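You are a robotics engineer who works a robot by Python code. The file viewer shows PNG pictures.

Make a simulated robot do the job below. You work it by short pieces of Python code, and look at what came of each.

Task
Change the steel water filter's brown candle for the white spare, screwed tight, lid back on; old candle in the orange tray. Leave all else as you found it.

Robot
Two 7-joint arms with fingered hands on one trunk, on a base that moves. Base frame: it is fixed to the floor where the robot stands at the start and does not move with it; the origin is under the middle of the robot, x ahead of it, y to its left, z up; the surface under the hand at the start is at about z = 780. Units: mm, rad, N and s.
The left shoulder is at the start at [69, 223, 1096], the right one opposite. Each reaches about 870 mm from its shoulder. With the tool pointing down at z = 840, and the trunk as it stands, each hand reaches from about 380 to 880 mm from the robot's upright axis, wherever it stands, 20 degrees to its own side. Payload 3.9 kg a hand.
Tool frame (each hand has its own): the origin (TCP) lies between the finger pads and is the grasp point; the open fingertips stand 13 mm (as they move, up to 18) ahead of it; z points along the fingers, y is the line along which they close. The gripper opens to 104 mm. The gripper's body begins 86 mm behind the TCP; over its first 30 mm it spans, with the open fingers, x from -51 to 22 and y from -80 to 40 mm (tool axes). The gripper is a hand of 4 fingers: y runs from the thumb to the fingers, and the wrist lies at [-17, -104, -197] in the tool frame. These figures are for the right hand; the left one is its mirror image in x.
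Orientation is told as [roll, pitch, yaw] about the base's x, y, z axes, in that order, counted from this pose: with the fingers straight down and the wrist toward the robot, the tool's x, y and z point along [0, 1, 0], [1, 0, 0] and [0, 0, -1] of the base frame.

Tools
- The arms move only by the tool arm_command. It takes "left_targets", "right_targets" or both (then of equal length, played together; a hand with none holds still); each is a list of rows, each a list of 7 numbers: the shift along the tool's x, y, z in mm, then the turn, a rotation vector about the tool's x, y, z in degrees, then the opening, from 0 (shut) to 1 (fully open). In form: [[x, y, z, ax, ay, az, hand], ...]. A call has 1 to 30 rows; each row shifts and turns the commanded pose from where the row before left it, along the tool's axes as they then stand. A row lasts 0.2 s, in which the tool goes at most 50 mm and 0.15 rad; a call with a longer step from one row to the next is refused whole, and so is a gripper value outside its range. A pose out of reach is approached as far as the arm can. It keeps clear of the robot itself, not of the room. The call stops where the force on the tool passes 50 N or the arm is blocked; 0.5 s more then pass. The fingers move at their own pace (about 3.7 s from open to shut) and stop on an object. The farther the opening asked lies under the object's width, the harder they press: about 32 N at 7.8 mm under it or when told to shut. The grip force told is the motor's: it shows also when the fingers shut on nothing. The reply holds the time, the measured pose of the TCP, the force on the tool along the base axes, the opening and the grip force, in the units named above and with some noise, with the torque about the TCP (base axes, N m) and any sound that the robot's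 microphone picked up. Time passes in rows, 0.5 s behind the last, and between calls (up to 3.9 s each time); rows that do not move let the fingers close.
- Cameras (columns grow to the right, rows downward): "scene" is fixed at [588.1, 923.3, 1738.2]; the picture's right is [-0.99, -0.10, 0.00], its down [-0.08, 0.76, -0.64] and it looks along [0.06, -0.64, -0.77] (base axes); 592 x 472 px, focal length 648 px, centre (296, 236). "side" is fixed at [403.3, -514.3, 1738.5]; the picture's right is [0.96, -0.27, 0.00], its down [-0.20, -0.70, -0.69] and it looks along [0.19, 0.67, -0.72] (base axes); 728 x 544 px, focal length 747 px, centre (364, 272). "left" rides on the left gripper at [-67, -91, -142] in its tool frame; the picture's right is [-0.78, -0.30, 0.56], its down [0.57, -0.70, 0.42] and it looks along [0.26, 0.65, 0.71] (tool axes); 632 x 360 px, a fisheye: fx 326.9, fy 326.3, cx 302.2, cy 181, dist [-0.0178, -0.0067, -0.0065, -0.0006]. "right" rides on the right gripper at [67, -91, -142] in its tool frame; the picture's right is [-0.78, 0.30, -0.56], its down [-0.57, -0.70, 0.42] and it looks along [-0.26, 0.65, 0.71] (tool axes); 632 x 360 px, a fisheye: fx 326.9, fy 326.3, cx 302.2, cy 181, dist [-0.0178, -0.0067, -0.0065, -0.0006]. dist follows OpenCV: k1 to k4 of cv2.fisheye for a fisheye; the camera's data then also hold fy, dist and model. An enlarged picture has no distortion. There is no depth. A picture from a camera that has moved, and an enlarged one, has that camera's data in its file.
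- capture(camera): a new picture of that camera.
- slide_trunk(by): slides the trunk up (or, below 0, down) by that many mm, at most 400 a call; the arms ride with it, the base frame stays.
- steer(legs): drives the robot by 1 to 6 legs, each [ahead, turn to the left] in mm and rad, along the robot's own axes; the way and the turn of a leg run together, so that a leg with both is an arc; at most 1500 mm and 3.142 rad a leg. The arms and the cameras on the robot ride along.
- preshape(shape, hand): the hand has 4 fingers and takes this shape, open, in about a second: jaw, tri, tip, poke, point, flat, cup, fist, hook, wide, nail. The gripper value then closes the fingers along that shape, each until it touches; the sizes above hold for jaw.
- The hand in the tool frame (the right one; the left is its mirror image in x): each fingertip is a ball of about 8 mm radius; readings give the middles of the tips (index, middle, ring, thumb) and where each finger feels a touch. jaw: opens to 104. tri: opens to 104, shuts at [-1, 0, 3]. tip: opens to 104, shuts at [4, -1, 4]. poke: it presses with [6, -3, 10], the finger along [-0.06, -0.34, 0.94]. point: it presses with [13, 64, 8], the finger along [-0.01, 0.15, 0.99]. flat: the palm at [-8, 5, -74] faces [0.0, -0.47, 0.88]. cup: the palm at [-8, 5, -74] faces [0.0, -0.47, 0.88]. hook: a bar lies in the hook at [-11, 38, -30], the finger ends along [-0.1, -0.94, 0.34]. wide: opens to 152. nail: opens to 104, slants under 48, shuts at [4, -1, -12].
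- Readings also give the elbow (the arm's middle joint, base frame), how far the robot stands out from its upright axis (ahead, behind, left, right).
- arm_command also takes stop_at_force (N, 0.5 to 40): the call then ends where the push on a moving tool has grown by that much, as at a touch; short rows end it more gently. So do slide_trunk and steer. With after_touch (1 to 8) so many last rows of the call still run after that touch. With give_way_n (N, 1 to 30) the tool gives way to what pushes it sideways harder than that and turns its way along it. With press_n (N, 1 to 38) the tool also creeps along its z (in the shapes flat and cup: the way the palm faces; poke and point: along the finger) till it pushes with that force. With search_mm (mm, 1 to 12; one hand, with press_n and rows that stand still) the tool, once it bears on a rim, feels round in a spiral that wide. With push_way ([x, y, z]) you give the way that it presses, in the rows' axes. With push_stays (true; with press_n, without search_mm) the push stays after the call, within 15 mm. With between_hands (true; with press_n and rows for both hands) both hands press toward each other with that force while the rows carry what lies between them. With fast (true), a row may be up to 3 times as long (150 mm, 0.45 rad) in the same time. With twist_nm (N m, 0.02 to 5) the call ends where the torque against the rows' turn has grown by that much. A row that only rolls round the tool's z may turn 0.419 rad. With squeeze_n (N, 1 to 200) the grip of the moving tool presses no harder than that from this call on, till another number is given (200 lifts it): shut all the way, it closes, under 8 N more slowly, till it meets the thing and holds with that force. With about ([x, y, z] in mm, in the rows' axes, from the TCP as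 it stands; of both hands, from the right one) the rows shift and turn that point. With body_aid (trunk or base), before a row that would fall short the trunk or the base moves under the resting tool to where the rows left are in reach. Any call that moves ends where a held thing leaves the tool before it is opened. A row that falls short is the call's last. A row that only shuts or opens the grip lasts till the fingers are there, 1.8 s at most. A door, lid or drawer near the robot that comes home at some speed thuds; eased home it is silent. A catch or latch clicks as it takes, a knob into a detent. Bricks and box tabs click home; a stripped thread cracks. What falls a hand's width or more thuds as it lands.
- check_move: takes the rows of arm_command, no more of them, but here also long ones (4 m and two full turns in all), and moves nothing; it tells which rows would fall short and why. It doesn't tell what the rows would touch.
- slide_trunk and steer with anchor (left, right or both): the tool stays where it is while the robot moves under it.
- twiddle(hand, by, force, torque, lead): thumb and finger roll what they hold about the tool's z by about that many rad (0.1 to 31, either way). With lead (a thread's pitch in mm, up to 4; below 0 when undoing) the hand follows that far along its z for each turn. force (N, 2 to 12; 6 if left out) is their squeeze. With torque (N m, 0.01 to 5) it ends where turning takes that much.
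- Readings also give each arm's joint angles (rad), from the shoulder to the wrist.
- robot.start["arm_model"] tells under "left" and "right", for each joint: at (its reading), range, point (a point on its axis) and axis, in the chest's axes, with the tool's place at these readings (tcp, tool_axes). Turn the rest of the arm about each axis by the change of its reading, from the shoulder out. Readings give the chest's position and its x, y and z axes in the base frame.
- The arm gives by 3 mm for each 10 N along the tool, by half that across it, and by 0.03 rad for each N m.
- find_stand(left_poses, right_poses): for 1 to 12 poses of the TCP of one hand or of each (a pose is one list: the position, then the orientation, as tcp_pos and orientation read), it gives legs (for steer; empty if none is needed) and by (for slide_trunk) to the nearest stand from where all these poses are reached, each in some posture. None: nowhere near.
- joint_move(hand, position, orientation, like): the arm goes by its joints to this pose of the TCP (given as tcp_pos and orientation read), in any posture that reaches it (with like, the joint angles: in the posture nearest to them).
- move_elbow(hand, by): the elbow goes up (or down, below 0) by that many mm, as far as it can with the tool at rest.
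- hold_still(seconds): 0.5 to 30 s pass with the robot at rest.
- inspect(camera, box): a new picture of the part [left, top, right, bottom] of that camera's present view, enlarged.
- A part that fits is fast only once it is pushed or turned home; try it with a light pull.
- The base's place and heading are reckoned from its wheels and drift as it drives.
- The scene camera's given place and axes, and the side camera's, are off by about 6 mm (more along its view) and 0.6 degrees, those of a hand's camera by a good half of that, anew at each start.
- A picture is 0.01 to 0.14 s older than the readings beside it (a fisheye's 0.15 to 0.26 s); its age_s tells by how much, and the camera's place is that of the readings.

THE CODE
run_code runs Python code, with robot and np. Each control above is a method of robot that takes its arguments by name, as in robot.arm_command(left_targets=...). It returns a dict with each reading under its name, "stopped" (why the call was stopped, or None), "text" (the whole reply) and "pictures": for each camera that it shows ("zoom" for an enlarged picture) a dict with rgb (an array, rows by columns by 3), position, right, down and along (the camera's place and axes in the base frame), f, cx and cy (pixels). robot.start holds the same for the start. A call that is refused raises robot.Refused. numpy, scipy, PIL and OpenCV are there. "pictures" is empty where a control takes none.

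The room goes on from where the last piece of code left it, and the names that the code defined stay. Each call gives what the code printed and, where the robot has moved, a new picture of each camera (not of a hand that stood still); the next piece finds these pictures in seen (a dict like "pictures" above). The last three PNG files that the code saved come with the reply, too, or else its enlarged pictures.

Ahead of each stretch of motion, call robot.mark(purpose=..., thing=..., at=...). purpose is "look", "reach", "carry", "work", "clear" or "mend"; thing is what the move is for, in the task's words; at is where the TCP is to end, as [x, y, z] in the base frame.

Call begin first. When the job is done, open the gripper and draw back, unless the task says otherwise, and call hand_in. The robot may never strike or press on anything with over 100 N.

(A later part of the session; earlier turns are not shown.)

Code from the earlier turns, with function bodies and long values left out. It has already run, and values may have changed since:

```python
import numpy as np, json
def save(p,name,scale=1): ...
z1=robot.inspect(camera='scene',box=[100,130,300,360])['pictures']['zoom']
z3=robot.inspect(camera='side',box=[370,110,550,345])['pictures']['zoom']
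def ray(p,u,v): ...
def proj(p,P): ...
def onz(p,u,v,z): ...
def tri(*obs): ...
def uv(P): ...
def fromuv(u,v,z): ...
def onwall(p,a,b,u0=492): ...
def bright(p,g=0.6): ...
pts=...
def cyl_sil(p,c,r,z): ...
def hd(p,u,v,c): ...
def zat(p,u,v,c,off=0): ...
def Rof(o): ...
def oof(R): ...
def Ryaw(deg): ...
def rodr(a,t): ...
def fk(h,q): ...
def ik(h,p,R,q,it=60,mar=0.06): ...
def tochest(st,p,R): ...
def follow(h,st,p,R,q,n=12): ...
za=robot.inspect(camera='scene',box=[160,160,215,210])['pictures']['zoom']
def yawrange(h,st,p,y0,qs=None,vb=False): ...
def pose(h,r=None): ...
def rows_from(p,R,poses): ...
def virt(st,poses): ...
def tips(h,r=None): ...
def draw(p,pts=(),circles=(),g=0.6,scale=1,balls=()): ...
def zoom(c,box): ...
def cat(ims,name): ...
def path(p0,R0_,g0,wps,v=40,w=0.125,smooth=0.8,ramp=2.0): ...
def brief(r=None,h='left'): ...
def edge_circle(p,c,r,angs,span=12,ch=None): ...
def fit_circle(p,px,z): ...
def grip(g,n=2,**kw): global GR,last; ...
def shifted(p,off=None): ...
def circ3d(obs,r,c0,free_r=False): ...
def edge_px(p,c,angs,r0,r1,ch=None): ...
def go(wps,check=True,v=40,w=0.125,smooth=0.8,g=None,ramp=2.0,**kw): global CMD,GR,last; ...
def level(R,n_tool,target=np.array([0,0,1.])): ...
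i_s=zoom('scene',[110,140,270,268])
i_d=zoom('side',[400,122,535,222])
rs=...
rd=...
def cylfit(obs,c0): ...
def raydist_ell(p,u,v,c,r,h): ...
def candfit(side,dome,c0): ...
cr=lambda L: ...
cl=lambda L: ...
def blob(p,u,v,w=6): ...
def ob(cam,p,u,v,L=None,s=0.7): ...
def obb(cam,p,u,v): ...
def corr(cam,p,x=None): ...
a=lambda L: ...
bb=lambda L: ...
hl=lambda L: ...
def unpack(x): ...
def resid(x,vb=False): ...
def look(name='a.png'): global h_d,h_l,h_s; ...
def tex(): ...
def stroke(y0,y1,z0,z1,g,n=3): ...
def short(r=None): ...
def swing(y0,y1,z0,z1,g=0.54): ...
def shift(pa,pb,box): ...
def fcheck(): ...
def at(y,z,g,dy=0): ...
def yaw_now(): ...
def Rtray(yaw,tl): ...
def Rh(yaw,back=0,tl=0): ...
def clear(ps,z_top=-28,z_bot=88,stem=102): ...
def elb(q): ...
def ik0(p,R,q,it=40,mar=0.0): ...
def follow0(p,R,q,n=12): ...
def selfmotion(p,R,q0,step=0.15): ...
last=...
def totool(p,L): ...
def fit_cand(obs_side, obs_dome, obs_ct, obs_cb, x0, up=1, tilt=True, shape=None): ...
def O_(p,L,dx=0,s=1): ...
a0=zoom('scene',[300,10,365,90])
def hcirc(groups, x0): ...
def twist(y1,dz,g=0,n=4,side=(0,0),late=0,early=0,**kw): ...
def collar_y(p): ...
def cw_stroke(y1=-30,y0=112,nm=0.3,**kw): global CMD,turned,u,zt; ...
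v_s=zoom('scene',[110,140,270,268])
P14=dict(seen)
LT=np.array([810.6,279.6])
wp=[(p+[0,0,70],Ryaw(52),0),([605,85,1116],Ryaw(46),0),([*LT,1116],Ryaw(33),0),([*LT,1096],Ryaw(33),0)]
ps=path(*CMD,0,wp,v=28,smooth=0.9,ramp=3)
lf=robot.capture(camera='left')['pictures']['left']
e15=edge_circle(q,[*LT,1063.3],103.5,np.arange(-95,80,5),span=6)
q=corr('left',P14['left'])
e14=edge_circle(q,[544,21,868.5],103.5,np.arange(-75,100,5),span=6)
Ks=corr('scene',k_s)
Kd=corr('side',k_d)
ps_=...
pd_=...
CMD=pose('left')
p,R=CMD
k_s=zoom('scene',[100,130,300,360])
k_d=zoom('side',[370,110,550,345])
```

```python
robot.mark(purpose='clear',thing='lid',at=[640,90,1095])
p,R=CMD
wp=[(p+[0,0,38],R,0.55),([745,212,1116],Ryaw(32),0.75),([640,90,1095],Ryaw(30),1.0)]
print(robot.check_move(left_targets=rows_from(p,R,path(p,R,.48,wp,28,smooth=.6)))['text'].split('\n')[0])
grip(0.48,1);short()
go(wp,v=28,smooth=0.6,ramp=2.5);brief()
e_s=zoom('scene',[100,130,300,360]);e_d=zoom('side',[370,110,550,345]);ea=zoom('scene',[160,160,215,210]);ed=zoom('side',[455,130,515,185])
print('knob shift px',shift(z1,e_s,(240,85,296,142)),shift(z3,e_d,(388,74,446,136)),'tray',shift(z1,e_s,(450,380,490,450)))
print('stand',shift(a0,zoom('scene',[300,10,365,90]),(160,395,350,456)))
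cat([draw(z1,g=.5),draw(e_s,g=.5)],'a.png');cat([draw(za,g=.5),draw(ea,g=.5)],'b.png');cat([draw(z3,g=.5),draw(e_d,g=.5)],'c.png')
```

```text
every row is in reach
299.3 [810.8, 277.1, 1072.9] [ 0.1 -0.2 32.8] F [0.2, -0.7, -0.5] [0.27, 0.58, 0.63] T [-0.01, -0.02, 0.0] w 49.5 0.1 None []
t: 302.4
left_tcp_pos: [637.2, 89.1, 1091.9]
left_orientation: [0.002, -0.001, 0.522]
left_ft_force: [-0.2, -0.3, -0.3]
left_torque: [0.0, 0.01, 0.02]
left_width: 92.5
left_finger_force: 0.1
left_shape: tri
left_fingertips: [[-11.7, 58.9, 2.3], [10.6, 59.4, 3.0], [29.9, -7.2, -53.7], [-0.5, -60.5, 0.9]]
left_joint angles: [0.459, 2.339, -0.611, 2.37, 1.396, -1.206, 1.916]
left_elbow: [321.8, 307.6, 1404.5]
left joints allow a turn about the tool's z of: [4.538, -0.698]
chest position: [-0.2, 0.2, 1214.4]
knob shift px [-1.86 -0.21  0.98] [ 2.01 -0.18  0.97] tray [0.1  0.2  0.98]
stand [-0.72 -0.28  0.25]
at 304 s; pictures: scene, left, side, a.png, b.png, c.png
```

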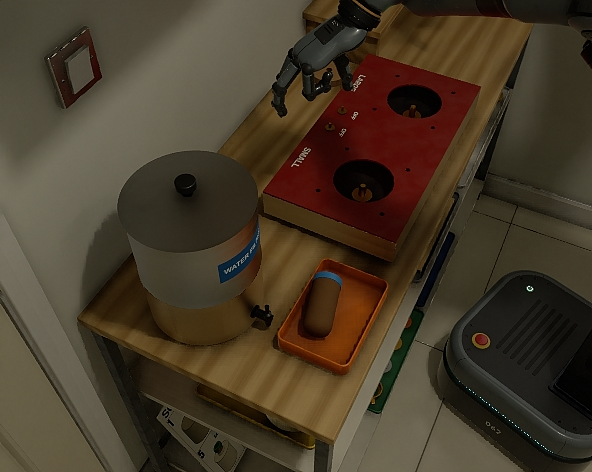

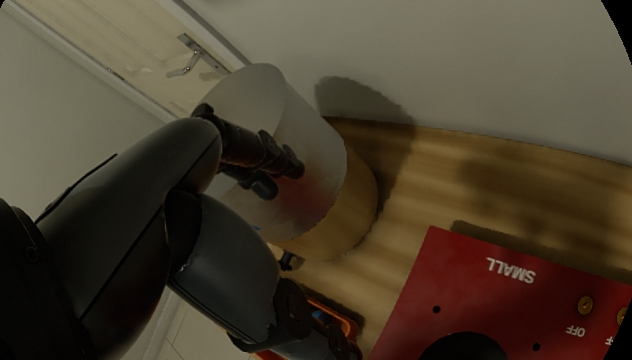

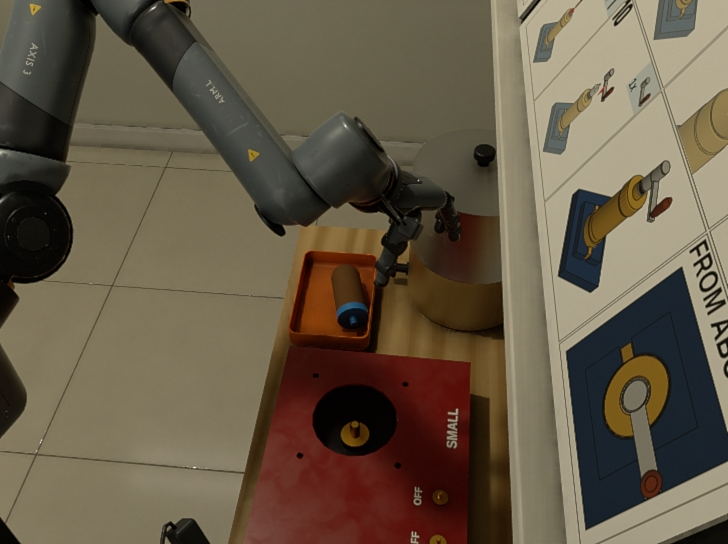

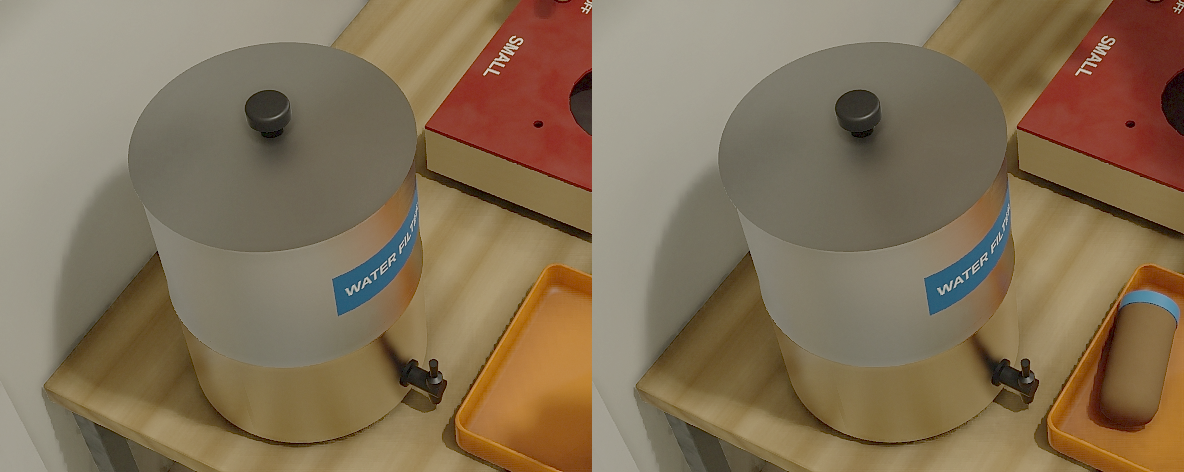

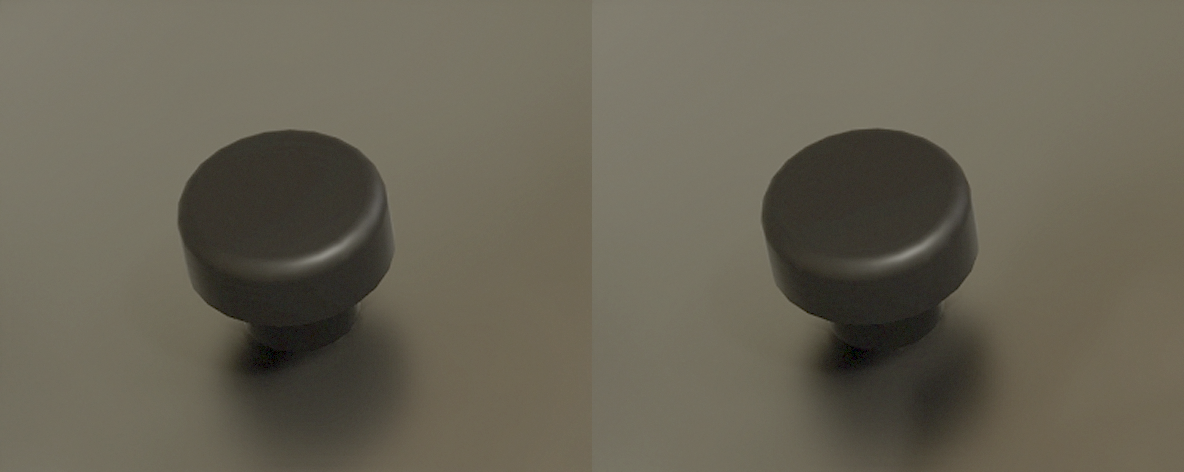

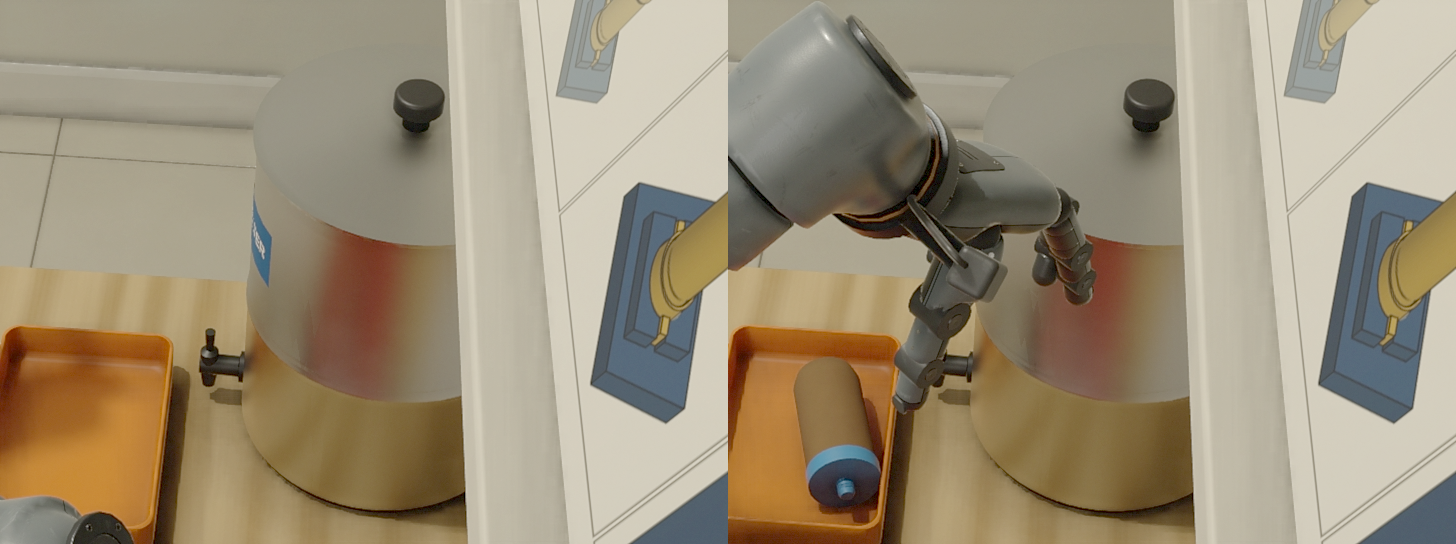

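Request:
hand_in()

```text
Handed in.
```

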